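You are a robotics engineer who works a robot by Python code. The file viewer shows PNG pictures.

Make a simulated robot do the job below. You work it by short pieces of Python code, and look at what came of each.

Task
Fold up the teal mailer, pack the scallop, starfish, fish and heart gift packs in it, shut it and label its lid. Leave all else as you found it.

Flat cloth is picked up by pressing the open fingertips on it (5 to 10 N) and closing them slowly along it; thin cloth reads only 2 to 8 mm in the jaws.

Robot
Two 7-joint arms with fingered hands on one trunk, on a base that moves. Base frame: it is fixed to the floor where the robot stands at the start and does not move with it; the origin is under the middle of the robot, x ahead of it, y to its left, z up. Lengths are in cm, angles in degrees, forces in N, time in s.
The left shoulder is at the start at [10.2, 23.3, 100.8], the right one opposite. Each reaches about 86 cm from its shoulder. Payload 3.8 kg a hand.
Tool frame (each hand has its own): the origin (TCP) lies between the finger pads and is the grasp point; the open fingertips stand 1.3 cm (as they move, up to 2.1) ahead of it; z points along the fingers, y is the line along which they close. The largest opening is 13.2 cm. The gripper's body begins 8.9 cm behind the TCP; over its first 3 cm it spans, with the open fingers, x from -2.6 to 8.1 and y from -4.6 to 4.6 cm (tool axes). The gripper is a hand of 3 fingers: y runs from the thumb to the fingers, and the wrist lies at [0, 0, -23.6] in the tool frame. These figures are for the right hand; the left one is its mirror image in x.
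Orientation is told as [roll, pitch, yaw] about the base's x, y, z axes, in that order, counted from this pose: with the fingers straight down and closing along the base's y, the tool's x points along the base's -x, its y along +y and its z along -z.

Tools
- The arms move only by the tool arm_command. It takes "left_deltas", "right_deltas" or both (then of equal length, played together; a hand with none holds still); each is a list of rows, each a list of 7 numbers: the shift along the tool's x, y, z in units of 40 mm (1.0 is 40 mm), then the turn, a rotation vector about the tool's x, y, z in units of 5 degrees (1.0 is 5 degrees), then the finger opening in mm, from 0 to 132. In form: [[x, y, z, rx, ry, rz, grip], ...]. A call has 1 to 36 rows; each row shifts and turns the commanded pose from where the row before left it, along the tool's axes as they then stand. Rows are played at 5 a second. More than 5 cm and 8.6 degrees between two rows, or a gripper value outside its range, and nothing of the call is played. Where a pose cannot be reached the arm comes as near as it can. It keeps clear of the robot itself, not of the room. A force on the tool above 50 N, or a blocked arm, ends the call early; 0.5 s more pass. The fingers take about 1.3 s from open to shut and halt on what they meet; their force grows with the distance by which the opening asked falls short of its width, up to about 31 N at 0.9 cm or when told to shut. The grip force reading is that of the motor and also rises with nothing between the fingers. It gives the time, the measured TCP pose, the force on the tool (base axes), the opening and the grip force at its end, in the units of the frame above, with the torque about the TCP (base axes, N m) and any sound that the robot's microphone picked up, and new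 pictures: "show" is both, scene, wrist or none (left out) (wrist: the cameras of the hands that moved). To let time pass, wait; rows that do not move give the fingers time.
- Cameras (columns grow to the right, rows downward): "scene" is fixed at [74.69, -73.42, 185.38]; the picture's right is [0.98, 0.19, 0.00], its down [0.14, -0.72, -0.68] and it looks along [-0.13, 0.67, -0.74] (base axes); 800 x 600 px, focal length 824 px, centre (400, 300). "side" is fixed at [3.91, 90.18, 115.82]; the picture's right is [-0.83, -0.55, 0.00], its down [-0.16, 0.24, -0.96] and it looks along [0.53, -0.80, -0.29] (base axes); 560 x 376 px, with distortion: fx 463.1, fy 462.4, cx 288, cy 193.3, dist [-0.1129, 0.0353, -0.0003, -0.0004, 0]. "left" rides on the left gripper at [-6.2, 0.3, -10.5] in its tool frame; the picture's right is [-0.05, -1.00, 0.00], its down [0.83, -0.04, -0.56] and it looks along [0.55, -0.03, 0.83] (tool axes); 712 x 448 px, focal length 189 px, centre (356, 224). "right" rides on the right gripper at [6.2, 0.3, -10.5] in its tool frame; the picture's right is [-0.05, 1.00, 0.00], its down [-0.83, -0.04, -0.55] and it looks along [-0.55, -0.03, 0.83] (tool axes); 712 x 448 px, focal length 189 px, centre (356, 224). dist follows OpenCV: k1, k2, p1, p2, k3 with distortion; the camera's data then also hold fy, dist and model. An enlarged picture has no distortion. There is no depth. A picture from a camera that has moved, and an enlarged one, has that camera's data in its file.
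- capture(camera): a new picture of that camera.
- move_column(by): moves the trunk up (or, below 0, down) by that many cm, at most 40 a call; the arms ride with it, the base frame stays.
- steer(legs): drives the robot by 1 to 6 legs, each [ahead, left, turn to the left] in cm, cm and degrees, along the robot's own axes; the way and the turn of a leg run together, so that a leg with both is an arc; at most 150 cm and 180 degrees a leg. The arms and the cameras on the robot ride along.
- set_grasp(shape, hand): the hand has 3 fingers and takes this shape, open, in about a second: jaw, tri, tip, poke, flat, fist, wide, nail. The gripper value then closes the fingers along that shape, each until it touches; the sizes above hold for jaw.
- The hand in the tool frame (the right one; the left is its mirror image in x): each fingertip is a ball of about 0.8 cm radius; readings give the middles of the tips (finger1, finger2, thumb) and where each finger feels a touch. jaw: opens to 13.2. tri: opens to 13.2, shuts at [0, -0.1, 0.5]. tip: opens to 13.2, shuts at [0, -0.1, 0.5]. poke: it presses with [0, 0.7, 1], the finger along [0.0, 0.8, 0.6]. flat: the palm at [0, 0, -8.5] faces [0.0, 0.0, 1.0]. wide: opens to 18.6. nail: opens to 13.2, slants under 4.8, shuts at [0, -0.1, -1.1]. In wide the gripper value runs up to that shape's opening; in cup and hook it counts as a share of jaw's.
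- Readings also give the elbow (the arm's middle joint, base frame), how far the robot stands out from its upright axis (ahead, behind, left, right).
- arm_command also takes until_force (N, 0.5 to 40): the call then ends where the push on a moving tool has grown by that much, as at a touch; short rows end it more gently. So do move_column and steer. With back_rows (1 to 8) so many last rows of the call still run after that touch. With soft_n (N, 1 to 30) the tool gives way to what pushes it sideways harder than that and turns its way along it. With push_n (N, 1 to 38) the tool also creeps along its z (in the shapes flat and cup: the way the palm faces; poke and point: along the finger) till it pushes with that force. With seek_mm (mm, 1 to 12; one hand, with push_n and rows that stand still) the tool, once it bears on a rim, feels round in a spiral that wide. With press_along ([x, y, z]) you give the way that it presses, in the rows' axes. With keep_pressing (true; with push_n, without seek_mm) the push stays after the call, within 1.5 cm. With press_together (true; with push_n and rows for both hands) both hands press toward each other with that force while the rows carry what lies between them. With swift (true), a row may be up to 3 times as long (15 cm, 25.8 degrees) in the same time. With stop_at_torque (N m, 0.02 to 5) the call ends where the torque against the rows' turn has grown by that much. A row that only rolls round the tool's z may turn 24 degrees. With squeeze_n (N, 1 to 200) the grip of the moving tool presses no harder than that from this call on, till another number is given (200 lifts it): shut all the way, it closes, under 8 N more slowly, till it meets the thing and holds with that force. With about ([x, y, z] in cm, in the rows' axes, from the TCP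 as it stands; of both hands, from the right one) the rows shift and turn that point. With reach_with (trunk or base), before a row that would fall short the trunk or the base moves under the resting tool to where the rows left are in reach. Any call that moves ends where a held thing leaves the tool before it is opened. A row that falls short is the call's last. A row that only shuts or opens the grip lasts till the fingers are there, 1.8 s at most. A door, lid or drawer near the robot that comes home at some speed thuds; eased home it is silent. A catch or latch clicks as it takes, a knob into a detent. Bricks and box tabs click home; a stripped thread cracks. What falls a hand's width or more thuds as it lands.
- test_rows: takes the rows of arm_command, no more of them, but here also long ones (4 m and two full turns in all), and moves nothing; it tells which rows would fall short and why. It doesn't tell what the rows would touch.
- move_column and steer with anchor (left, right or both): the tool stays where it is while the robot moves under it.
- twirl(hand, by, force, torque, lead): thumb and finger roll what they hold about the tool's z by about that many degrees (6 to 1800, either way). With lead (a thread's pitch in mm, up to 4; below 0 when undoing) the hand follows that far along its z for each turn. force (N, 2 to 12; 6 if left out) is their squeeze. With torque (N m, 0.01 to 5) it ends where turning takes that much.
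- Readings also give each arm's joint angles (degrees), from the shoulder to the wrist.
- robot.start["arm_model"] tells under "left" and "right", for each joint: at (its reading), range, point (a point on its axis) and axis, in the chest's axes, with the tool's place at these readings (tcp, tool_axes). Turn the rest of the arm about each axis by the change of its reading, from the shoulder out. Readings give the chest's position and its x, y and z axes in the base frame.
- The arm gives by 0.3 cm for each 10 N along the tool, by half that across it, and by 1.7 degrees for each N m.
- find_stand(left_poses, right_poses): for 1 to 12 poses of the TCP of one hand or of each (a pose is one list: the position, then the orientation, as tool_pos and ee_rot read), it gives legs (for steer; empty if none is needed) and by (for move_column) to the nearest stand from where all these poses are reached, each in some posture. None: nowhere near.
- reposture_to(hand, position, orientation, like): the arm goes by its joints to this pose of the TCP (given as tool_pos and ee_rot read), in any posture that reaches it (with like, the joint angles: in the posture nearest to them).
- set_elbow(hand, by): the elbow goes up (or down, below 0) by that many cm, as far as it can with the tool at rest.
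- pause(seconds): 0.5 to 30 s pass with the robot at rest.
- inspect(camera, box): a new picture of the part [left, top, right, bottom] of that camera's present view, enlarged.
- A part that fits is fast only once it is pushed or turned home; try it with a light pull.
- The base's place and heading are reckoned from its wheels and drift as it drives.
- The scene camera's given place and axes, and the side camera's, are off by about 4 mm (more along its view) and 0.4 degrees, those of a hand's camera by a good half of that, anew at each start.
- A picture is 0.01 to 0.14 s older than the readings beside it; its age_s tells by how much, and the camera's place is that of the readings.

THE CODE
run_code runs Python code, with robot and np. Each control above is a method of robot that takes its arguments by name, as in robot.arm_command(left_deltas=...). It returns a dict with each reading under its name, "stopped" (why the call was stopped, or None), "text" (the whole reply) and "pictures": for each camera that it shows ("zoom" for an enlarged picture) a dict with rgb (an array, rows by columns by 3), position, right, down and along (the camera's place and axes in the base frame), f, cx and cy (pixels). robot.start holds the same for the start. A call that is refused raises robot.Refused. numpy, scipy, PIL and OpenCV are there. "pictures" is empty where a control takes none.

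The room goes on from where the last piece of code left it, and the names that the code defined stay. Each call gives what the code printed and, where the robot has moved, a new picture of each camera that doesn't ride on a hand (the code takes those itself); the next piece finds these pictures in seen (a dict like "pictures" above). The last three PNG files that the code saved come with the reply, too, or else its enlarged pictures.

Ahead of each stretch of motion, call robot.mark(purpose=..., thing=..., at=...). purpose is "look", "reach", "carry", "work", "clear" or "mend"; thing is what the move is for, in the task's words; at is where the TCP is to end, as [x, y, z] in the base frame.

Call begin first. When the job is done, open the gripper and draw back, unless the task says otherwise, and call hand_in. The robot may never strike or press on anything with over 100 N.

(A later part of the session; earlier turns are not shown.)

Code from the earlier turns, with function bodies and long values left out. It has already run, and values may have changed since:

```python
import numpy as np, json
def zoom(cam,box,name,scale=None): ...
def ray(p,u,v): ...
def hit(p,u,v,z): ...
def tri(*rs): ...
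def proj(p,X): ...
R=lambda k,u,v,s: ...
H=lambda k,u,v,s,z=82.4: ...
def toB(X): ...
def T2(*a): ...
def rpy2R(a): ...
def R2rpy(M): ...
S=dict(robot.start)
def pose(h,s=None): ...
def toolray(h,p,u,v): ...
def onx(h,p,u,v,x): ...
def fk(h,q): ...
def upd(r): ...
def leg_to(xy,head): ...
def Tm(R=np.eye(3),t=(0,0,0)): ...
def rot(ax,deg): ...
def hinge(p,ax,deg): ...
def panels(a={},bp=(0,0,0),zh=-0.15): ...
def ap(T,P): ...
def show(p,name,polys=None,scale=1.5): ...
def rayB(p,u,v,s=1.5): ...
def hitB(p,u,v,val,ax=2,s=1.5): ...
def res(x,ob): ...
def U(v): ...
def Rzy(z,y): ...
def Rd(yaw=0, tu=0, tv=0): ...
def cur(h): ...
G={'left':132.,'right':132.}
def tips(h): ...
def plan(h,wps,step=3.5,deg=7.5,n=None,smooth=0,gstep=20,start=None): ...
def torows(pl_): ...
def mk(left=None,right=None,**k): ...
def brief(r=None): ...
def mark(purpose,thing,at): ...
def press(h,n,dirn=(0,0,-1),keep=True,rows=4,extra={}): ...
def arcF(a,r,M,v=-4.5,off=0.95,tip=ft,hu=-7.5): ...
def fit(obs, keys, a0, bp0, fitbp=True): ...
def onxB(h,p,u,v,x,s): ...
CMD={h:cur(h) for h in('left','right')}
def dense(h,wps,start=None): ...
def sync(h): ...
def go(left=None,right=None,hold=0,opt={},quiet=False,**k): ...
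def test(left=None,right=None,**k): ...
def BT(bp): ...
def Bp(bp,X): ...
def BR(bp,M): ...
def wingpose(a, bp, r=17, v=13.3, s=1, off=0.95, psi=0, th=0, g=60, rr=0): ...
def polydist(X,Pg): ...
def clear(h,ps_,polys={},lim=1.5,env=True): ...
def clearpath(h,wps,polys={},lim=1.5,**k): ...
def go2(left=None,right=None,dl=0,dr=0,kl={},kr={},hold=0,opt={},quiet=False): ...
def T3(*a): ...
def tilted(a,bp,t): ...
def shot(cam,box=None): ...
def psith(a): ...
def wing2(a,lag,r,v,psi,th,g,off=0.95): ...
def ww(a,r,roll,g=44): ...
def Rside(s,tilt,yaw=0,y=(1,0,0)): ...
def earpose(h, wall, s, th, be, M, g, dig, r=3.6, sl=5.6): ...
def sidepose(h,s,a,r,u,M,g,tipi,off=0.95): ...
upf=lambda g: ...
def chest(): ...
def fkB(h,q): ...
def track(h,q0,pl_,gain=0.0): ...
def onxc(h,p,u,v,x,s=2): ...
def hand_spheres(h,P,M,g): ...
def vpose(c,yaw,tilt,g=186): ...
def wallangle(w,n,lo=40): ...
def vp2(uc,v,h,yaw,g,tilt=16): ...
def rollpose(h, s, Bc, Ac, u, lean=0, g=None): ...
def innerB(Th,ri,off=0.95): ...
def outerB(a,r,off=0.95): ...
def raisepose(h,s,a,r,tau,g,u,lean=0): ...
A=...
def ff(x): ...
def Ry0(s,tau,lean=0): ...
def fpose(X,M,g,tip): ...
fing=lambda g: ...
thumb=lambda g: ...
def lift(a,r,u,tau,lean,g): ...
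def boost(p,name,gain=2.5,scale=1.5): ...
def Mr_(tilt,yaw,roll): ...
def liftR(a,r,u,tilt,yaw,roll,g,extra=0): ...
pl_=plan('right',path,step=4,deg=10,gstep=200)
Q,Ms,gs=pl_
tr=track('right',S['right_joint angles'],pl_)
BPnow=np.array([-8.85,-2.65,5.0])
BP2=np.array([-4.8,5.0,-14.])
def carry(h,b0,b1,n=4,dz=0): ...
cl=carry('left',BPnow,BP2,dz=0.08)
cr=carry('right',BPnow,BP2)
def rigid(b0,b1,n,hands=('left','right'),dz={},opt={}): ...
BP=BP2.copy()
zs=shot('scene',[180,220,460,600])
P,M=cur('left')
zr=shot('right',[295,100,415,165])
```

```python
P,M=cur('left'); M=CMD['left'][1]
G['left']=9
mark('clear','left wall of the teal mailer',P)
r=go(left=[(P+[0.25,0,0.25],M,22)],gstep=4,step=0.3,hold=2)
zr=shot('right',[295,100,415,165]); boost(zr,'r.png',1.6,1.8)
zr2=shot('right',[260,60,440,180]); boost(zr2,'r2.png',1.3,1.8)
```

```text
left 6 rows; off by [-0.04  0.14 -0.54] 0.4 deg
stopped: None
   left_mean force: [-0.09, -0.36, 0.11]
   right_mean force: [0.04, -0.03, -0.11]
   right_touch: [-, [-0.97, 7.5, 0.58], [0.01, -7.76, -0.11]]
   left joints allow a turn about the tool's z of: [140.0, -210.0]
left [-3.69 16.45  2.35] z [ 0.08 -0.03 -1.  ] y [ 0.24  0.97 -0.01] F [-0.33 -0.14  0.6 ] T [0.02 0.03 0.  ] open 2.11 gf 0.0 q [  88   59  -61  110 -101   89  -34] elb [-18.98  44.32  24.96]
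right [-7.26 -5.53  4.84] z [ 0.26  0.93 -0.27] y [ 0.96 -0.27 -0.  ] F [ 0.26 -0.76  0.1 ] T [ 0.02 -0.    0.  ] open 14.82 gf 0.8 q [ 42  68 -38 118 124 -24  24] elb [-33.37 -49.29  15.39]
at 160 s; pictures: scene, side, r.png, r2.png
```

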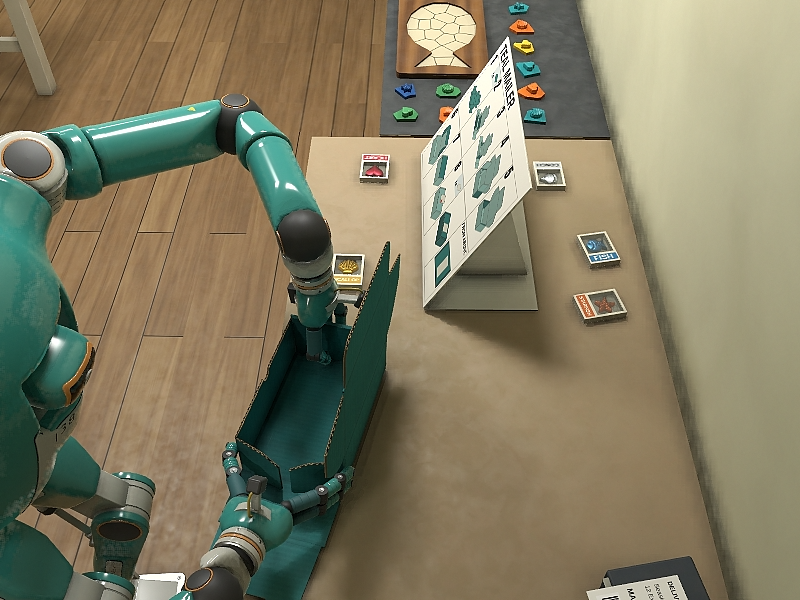

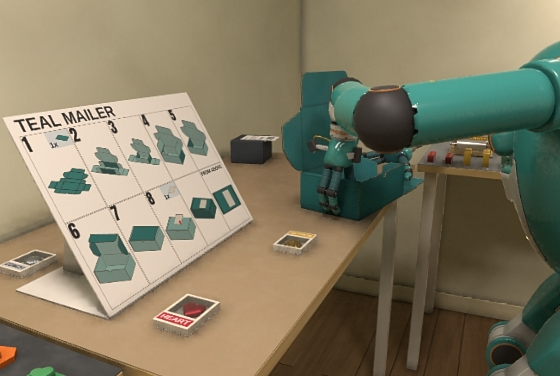

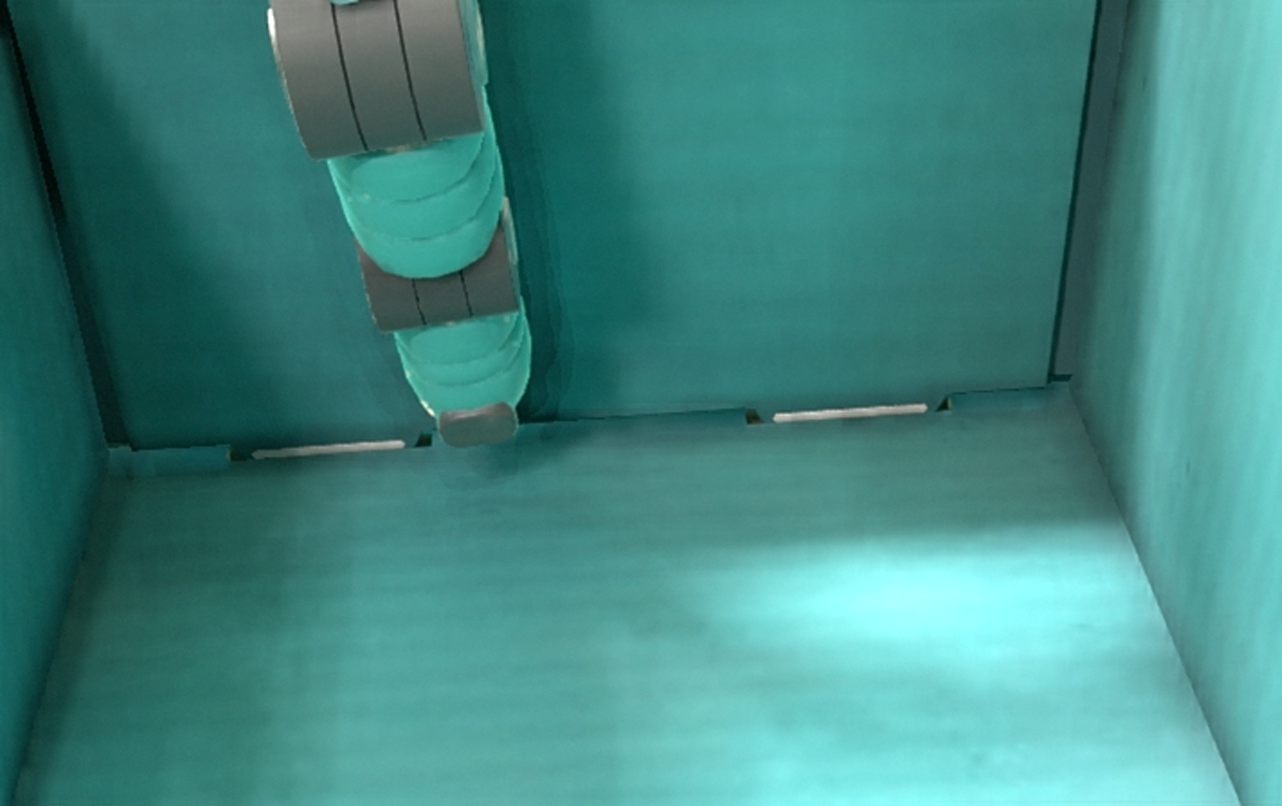

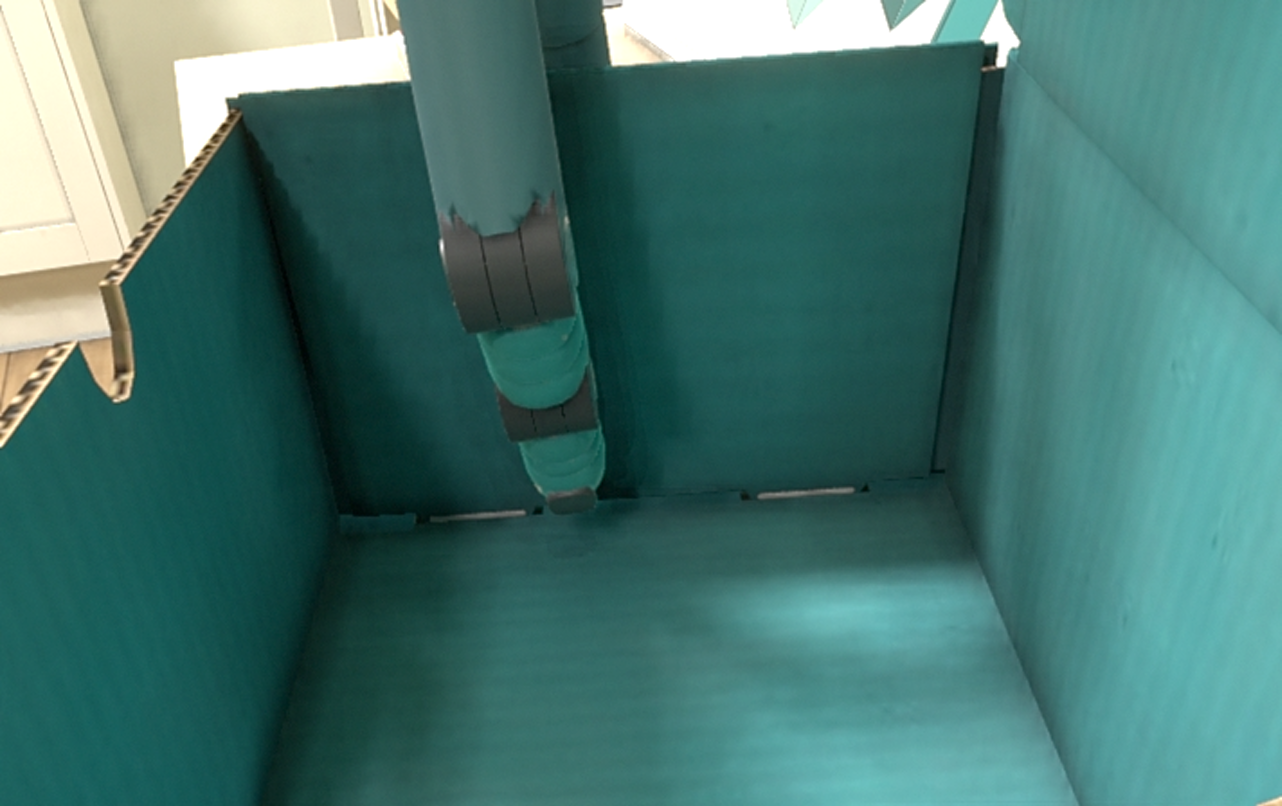

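```python
sync('left'); P,M=CMD['left']; ev=np.array([np.sin(np.radians(14)),np.cos(np.radians(14)),0]); eu=np.array([ev[1],-ev[0],0])
c=np.array([-3.86,16.48,0]); tgt=c-1.02*ev+[0,0,10.5]
mark('reach','top of the left wall of the teal mailer',tgt)
r=go(left=[(P+[0,0,6.5],M,22),(c-0.3*ev+[0,0,10.5],M,14),(tgt,M,0)],step=2.5,gstep=10,hold=1,opt=dict(squeeze_n=200))
print(ap(np.linalg.inv(BT(BP)),tips('left')), ap(np.linalg.inv(BT(BP)),c))
zl=shot('left',[256,124,456,324]); boost(zl,'l.png',1.2,1.5)
zd=shot('side',[290,130,400,225]); boost(zd,'d.png',1.2,2)
```

```text
left 6 rows; off by [ 0.06  0.07 -0.08] 0.0 deg
stopped: None
   right_touch: [-, [-0.97, 7.54, 0.65], [-0.02, -7.71, -0.17]]
   left joints allow a turn about the tool's z of: [140.0, -200.0]
left [-4.05 15.56 10.42] z [ 0.08 -0.03 -1.  ] y [ 0.24  0.97 -0.01] F [-0.92 -0.03 -0.3 ] T [-0.01  0.01  0.  ] open 0.0 gf 8.4 q [ 96  60 -57 110 -92  97 -33] elb [-17.85  43.23  28.9 ]
right [-7.27 -5.53  4.83] z [ 0.26  0.93 -0.27] y [ 0.96 -0.27 -0.  ] F [-0.07 -0.39  0.2 ] T [ 0.    0.   -0.02] open 14.82 gf 0.3 q [ 42  68 -38 118 124 -24  24] elb [-33.48 -49.2   15.31]
[[-0.57 11.16 10.04]
 [-3.07 11.05  9.84]
 [-1.8   9.8  10.  ]] [-1.87 11.37  0.  ]
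at 162 s; pictures: scene, side, l.png, d.png
```

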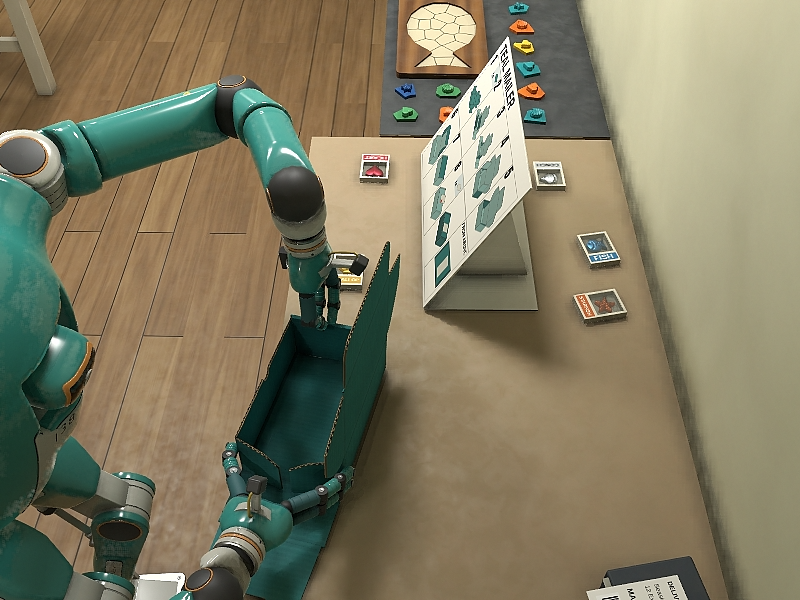

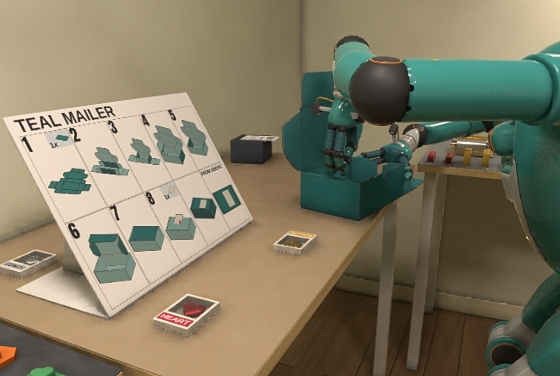

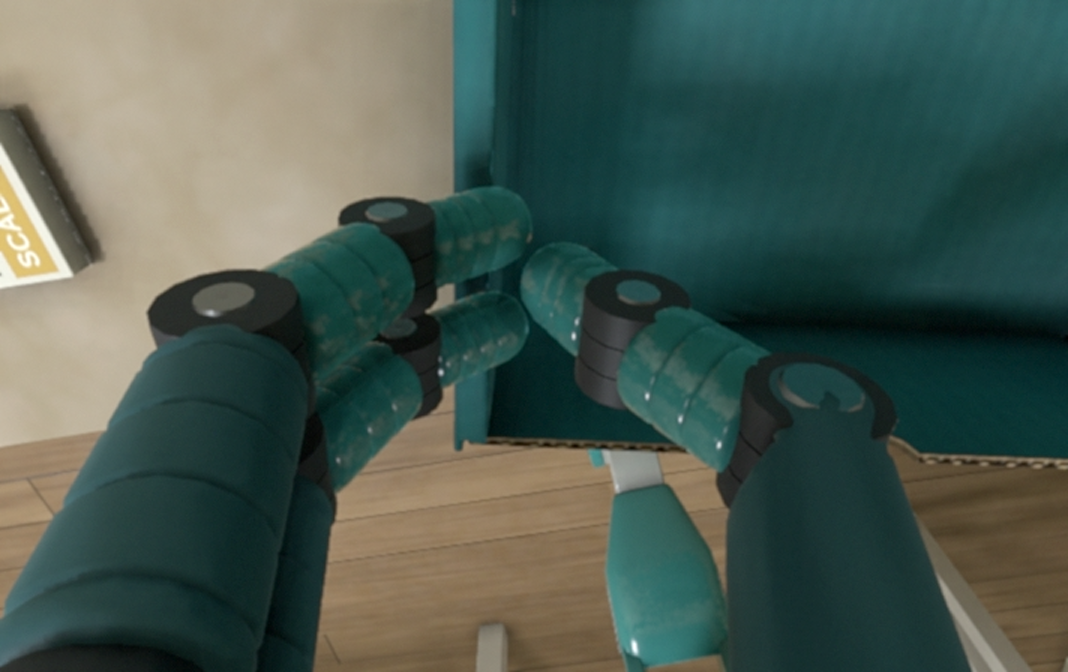

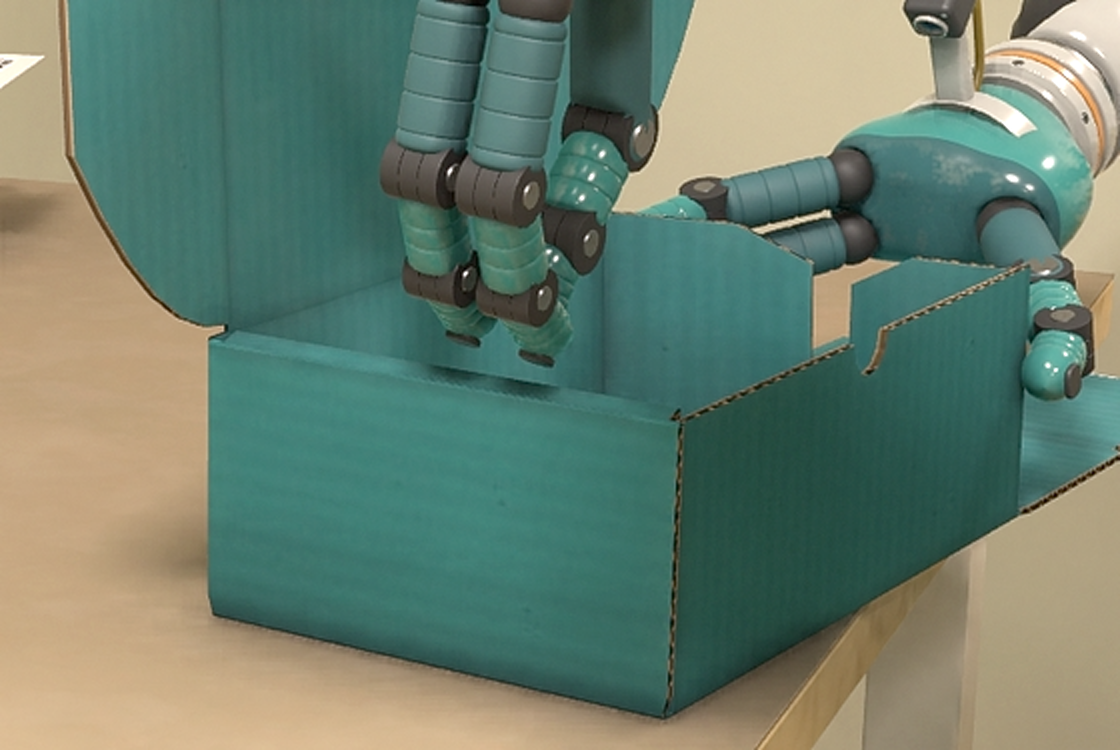

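```python
P,M=CMD['left']; t2=P+0.15*ev-[0,0,0.7]
mark('work','top of the left wall of the teal mailer',t2-[0,0,0.4])
go(left=[(t2,M,0)],step=0.5,quiet=True)
r=press('left',24,keep=False,rows=8); sync('left')
zr=shot('right',[295,100,415,165]); boost(zr,'r.png',1.6,1.8)
zd=shot('side',[290,130,400,225]); boost(zd,'d.png',1.2,2)
```

```text
stopped: None
   left_mean force: [-0.27, -1.71, 13.03]
   left_touch: [-, [1.18, 1.3, -0.32], -]
   right_mean force: [0.09, -0.01, 0.21]
   left joints allow a turn about the tool's z of: [140.0, -210.0]
   heard: click, click
left [-3.89 15.41  8.11] z [ 0.09 -0.03 -1.  ] y [ 0.24  0.97 -0.  ] F [-0.54 -2.85 20.  ] T [ 0.29  0.05 -0.01] open 0.0 gf 31.0 q [ 94  59 -58 111 -95  95 -33] elb [-18.13  43.14  27.44]
right [-7.44 -5.5   4.94] z [ 0.26  0.93 -0.27] y [ 0.96 -0.27 -0.  ] F [-0.92 -0.03  0.2 ] T [ 0.    0.02 -0.02] open 14.86 gf 1.2 q [ 42  68 -38 118 124 -24  24] elb [-33.48 -49.2   15.31]
at 165 s; pictures: scene, side, r.png, d.png
```

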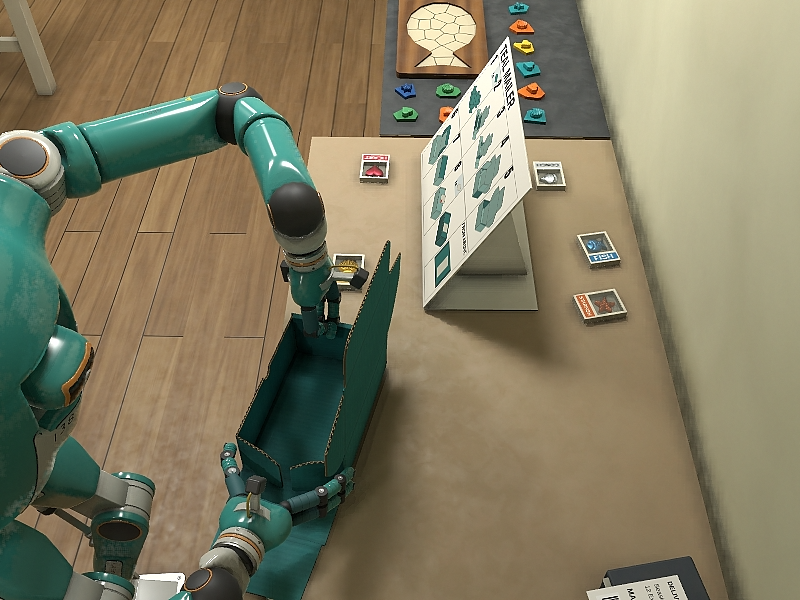

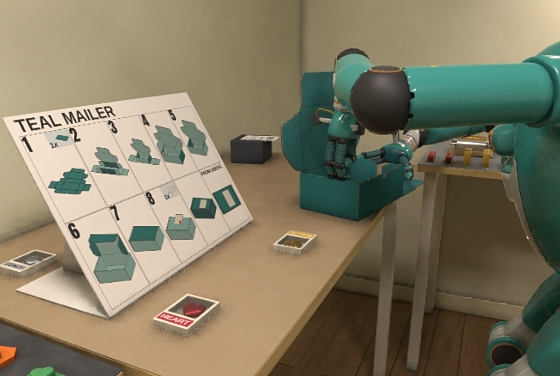

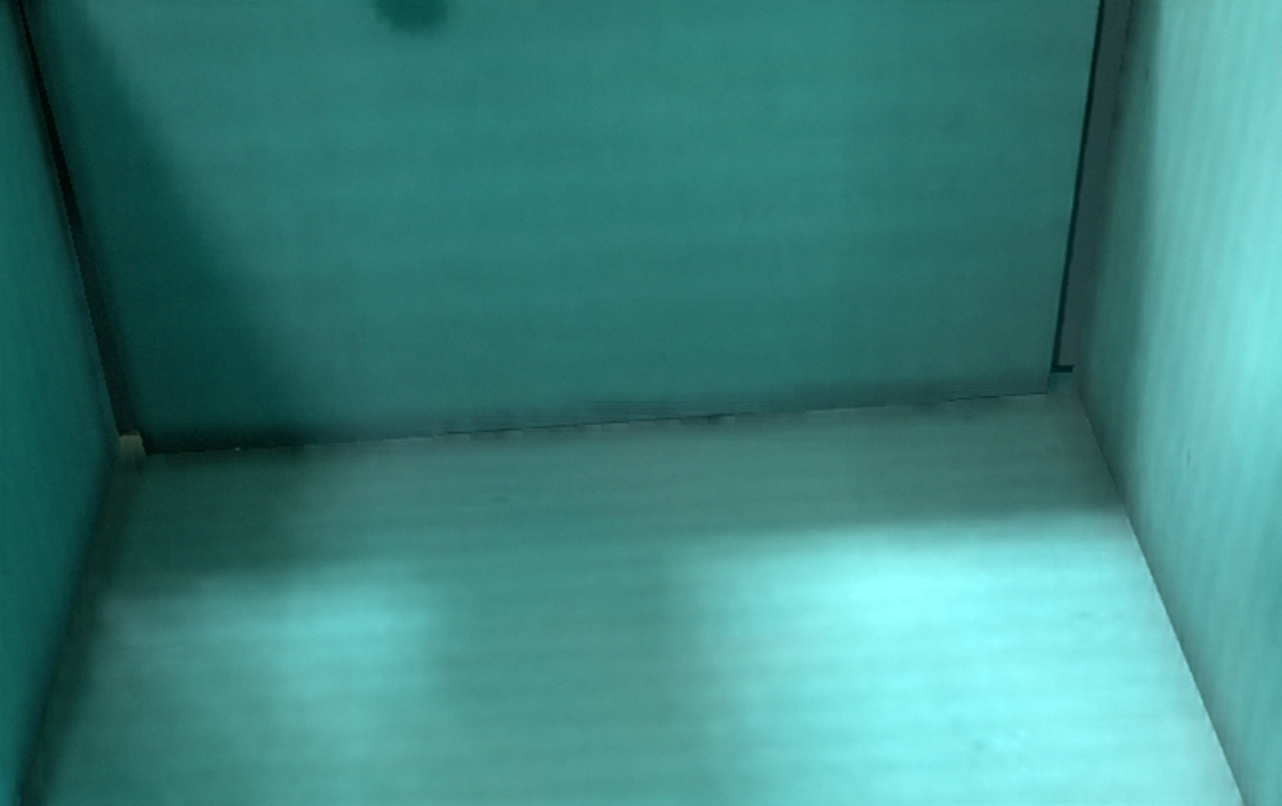

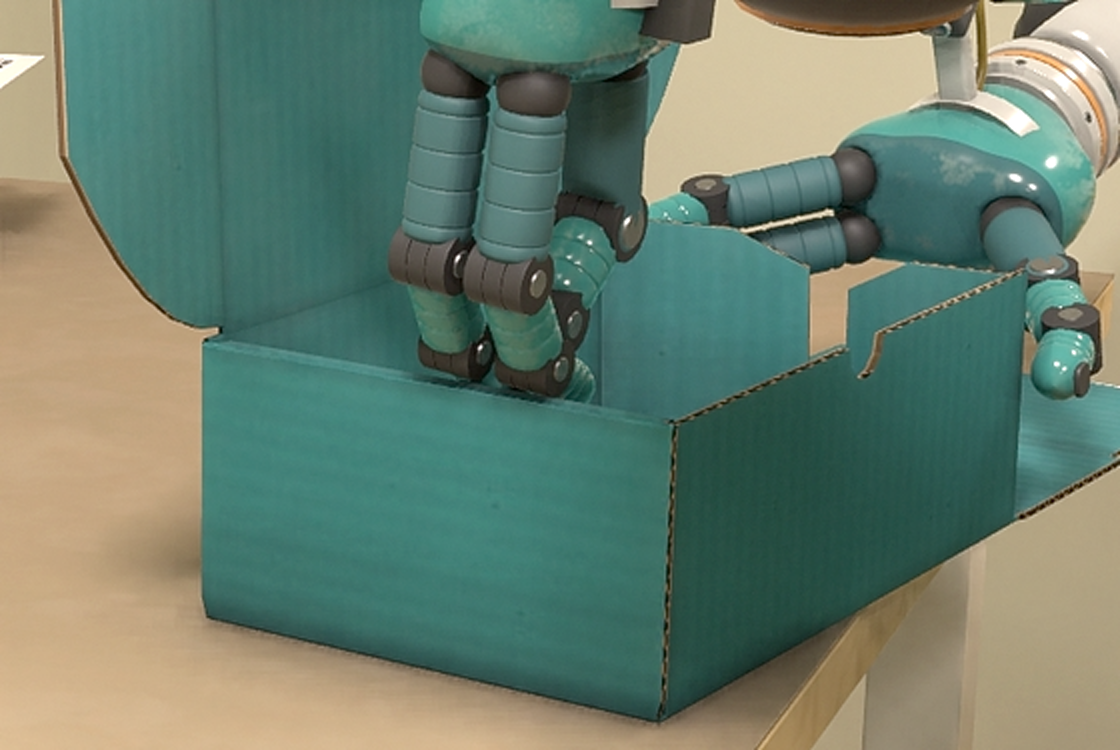

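```python
BP=np.array([-4.7,5.35,-14.])
Pl,Ml=cur('left'); Pr,Mr=CMD['right']
def Mear(tilt,yaw=0,tu=-4):
    return Rd(180+yaw,tu,tilt)
print(Mear(20))
l1=(Pl+[0,0,5],CMD['left'][1],10)
lw=[l1]+[(Bp(BP,[-2+2*t*t,10-19*t,13+1.5*np.sin(np.pi*t)]),BR(BP,Rd(180*t,-5,20*t)),10+50*t) for t in(0.25,0.5,0.75)]
ear0=fpose([0,-15.3,11],Mear(20),61,fing); ear1=fpose([0,-15.3,4.0],Mear(20),61,fing); ear2=fpose([0,-12.25,3.7],Mear(20),61,fing)
A2=dict(A,F=85,B=85,eFr=72,eBr=72)
clearpath('left',lw[1:]+[ear0,ear1],panels(A2,BP),start=l1[:2])
test(left=lw+[ear0,ear1,ear2])
rb=(Pr-7*Mr[:,2]+[0,0,1],Mr,156)
pre=fpose([-5,-32,3.5],Mr_(24,-8,0),10,fing)
test(right=[rb,pre])
```

```text
[[ 1.   -0.01  0.07]
 [ 0.01 -0.94 -0.34]
 [ 0.07  0.34 -0.94]]
left {'eFr': (1.0, 'f1tip', '35/36'), 'eBr': (1.0, 'f2tip', '34/36'), 'table': (0.9, 'thtip', '36/36'), 'base': (0.4, 'thtip', '36/36')}
18 rows: ['every row is in reach']
9 rows: ['every row is in reach']
at 165 s; pictures: scene, side
```

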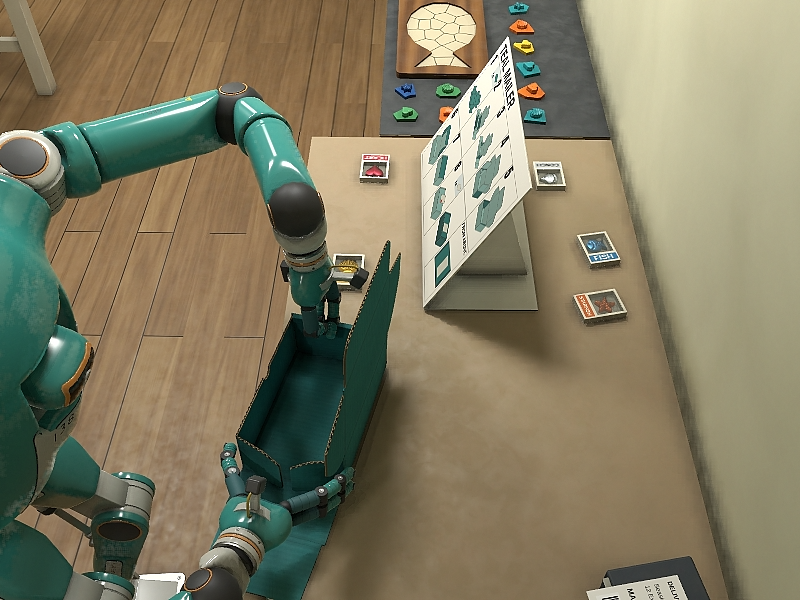

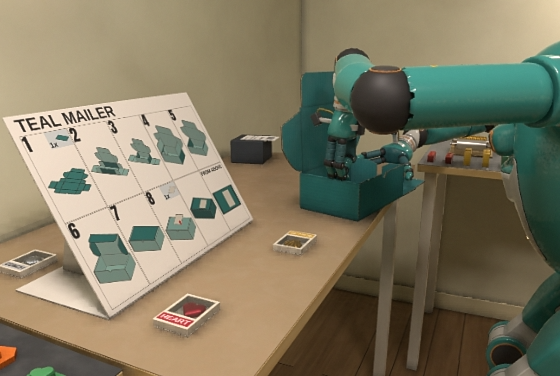

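```python
mark('clear','teal mailer',rb[0])
go(left=[l1],right=[rb],step=2.5,quiet=True,opt=dict(squeeze_n=200))
upd(robot.set_grasp(shape='jaw',hand='right')); G['right']=132
mark('reach','right ears of the teal mailer',ear0[0])
r=go2(left=lw[1:]+[ear0],right=[pre],kl=dict(step=3.5,deg=8.3,smooth=1),kr=dict(step=2.5,gstep=14))
A2=dict(A,F=88,B=88,eFr=72,eBr=72,Or=0)
zr=shot('right',[200,60,520,300]); show(zr,'r.png',panels(A2,BP),1.8)
zl=shot('left',[150,60,560,330]); show(zl,'l.png',panels(A2,BP),1.8)
zs=shot('scene',[180,280,420,600]); show(zs,'s.png',panels(A2,BP),1.5)
```

```text
left 22 rows; off by [0.08 0.09 0.  ] 0.4 deg
right 22 rows; off by [-0.1   0.11  0.06] 0.1 deg
stopped: None
   left joints allow a turn about the tool's z of: [330.0, -10.0]
   right joints allow a turn about the tool's z of: [190.0, -200.0]
left [-7.39 -5.73 10.16] z [-0.02 -0.35 -0.94] y [-0.23 -0.91  0.34] F [0.84 0.14 0.  ] T [ 0.03 -0.01  0.  ] open 6.04 gf 0.1 q [ 99  35 -57 100 -93  84 160] elb [-13.27  30.71  25.48]
right [-18.77 -24.32   3.77] z [ 0.34  0.85 -0.41] y [ 0.93 -0.37  0.  ] F [-0.13 -0.69  0.5 ] T [-0.02  0.02  0.  ] open 0.9 gf 0.0 q [-21  77  16 125 142 -40   1] elb [-53.23 -54.35  23.68]
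at 172 s; pictures: scene, side, r.png, l.png, s.png
```

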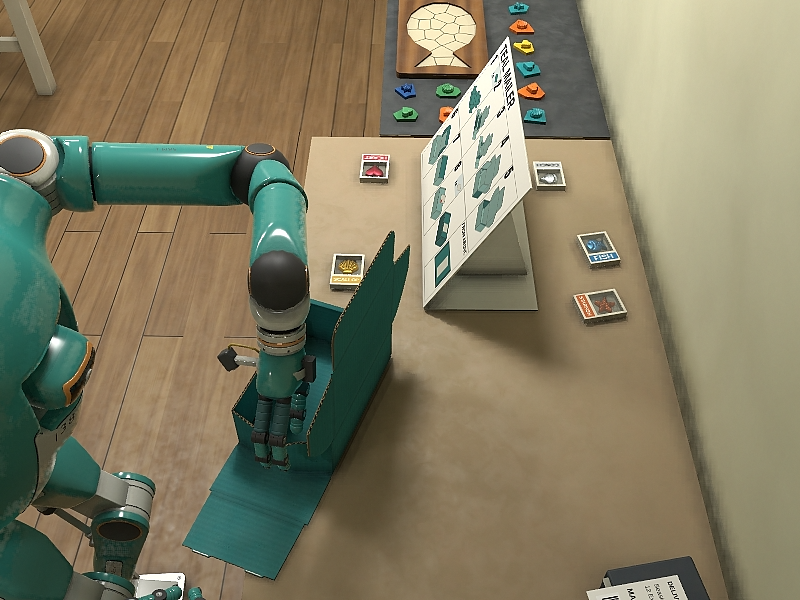

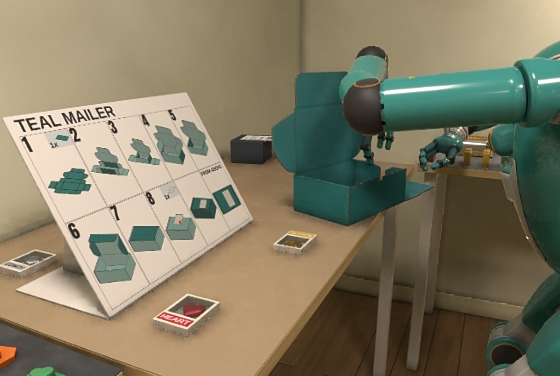

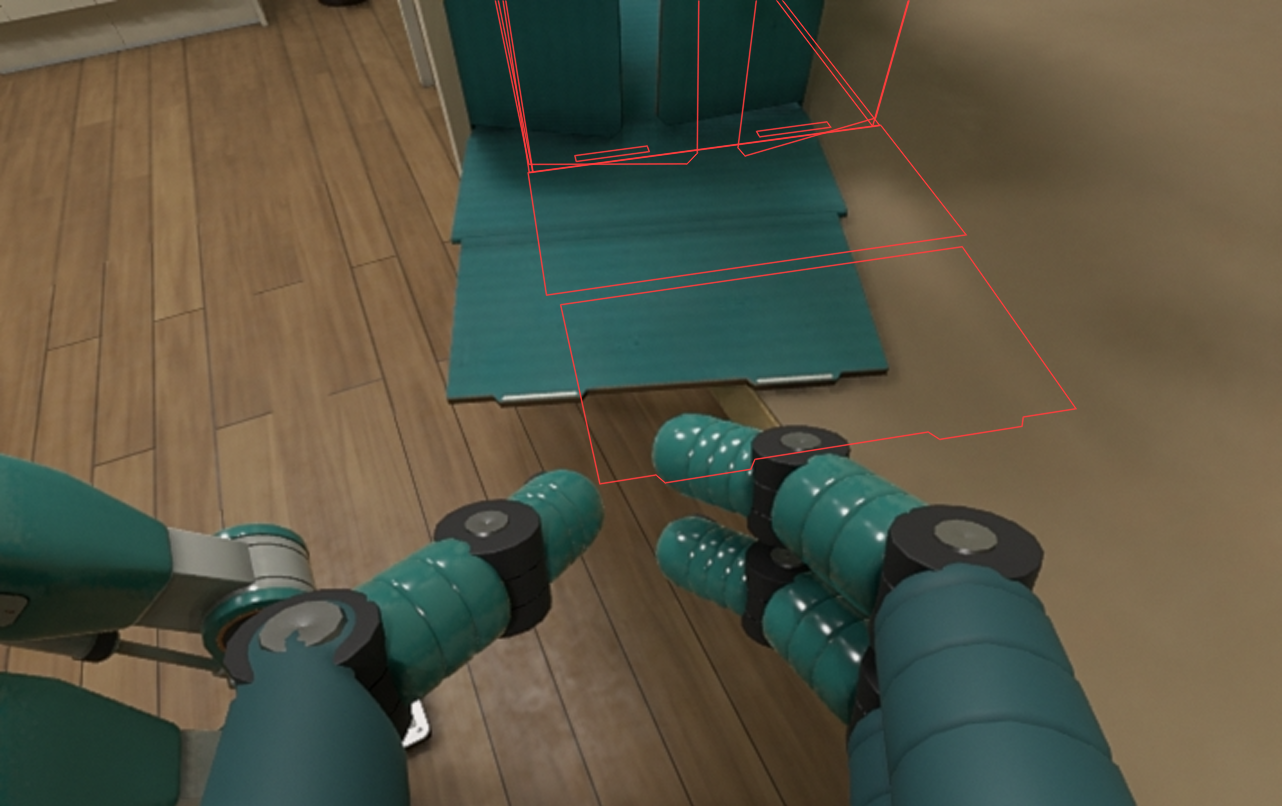

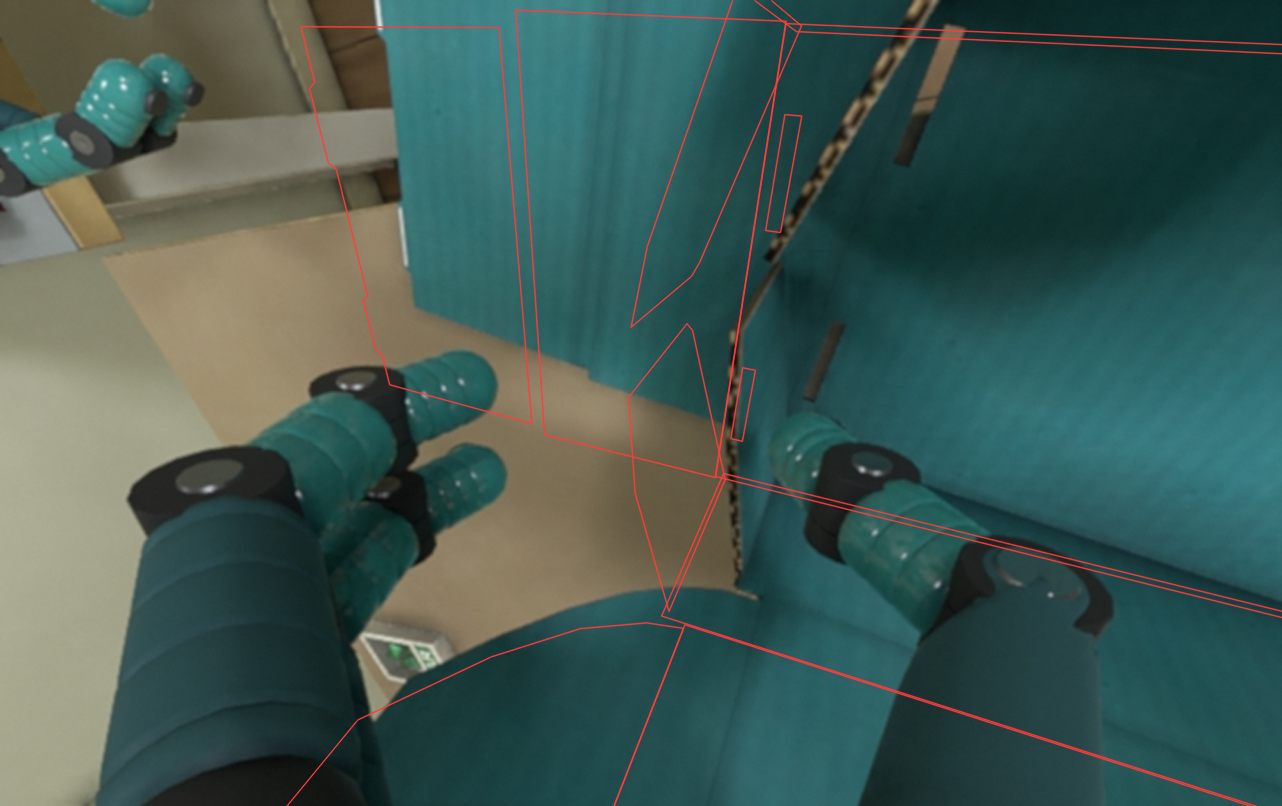

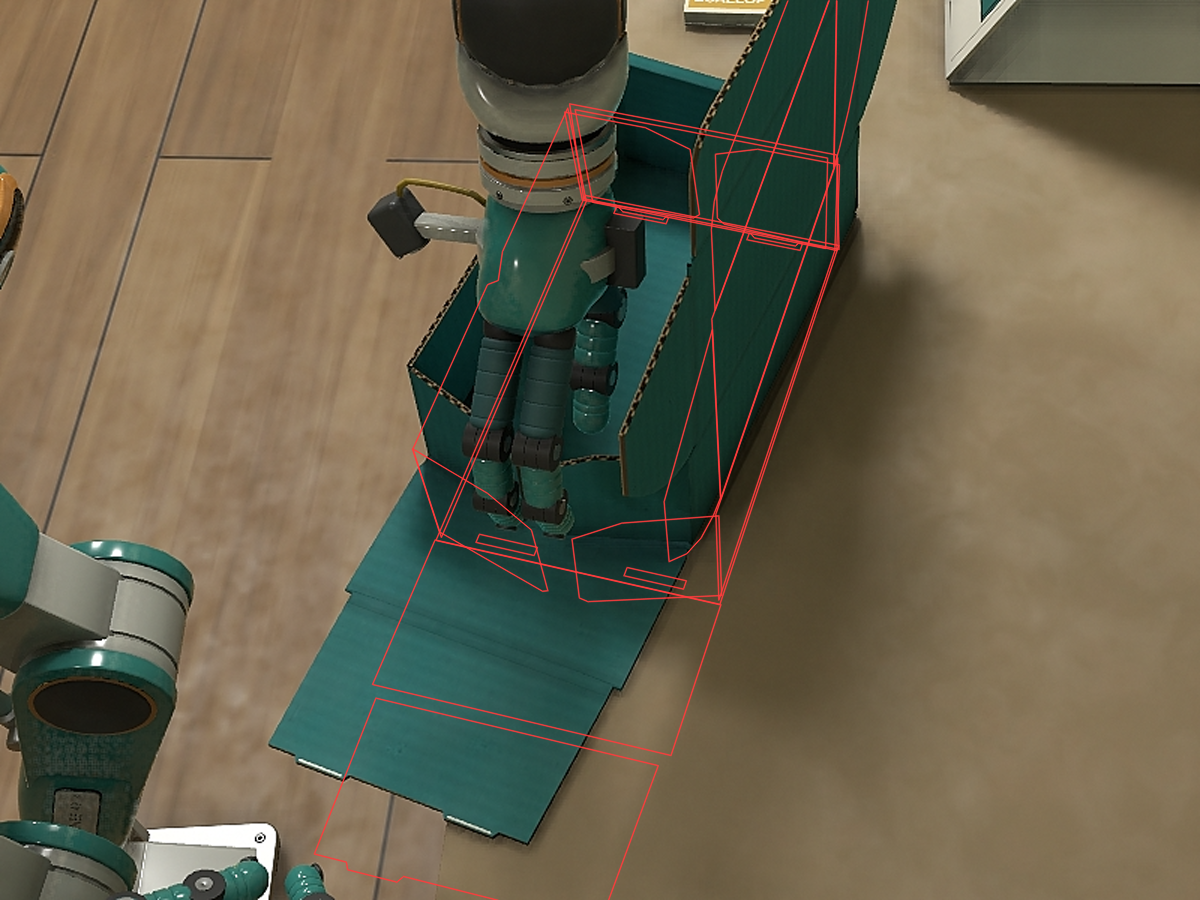

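```python
obs=[(zr,(448,398),1.8,'Ir',1),(zr,(887,369),1.8,'Ir',10),(zr,(452,240),1.8,'Or',1),(zr,(847,212),1.8,'Or',2),(zr,(620,125),1.8,'eFr',2),(zr,(659,114),1.8,'eBr',2),
(zl,(415,306),1.8,'Ir',10),(zl,(590,380),1.8,'Or',2),(zl,(946,26),1.8,'slotr-1',1),(zl,(808,398),1.8,'slotr1',1),(zl,(772,258),1.8,'eFr',3),(zl,(735,332),1.8,'eBr',3),(zl,(740,583),1.8,'eBr',5)]
A3,b3=fit(obs,['F','B','eFr','eBr'],A2,np.array([-5,9,-21.]))
obs2=[(zs,(270,745),1.5,'Ir',1),(zs,(528,843),1.5,'Ir',10),(zs,(346,589),1.5,'Or',1),(zs,(622,689),1.5,'Or',2),(zs,(412,366),1.5,'eFr',5)]
fit(obs2,['F'],A2,b3)
BP=b3; A=A3
show(zl,'l.png',panels(A,BP),1.8); show(zs,'s.png',panels(A,BP),1.5)
zr=shot('right',[200,0,520,240]); show(zr,'r.png',panels(A,BP),1.8)
```

```text
bp [ -4.81   8.49 -21.03] {'F': 90.4, 'B': 87.1, 'L': 0.5, 'eBl': 89.0, 'eFl': 89.0, 'Ol': 90.0, 'eBr': 70.4, 'eFr': 72.7, 'Sl': 90.0, 'Il': 90.0, 'Or': 0.0} err 3.2
bp [ -4.74   8.94 -20.91] {'F': 90.7, 'B': 88.0, 'L': 0.5, 'eBl': 89.0, 'eFl': 89.0, 'Ol': 90.0, 'eBr': 72.0, 'eFr': 72.0, 'Sl': 90.0, 'Il': 90.0, 'Or': 0.0} err 0.6
at 172 s; pictures: l.png, s.png, r.png
```

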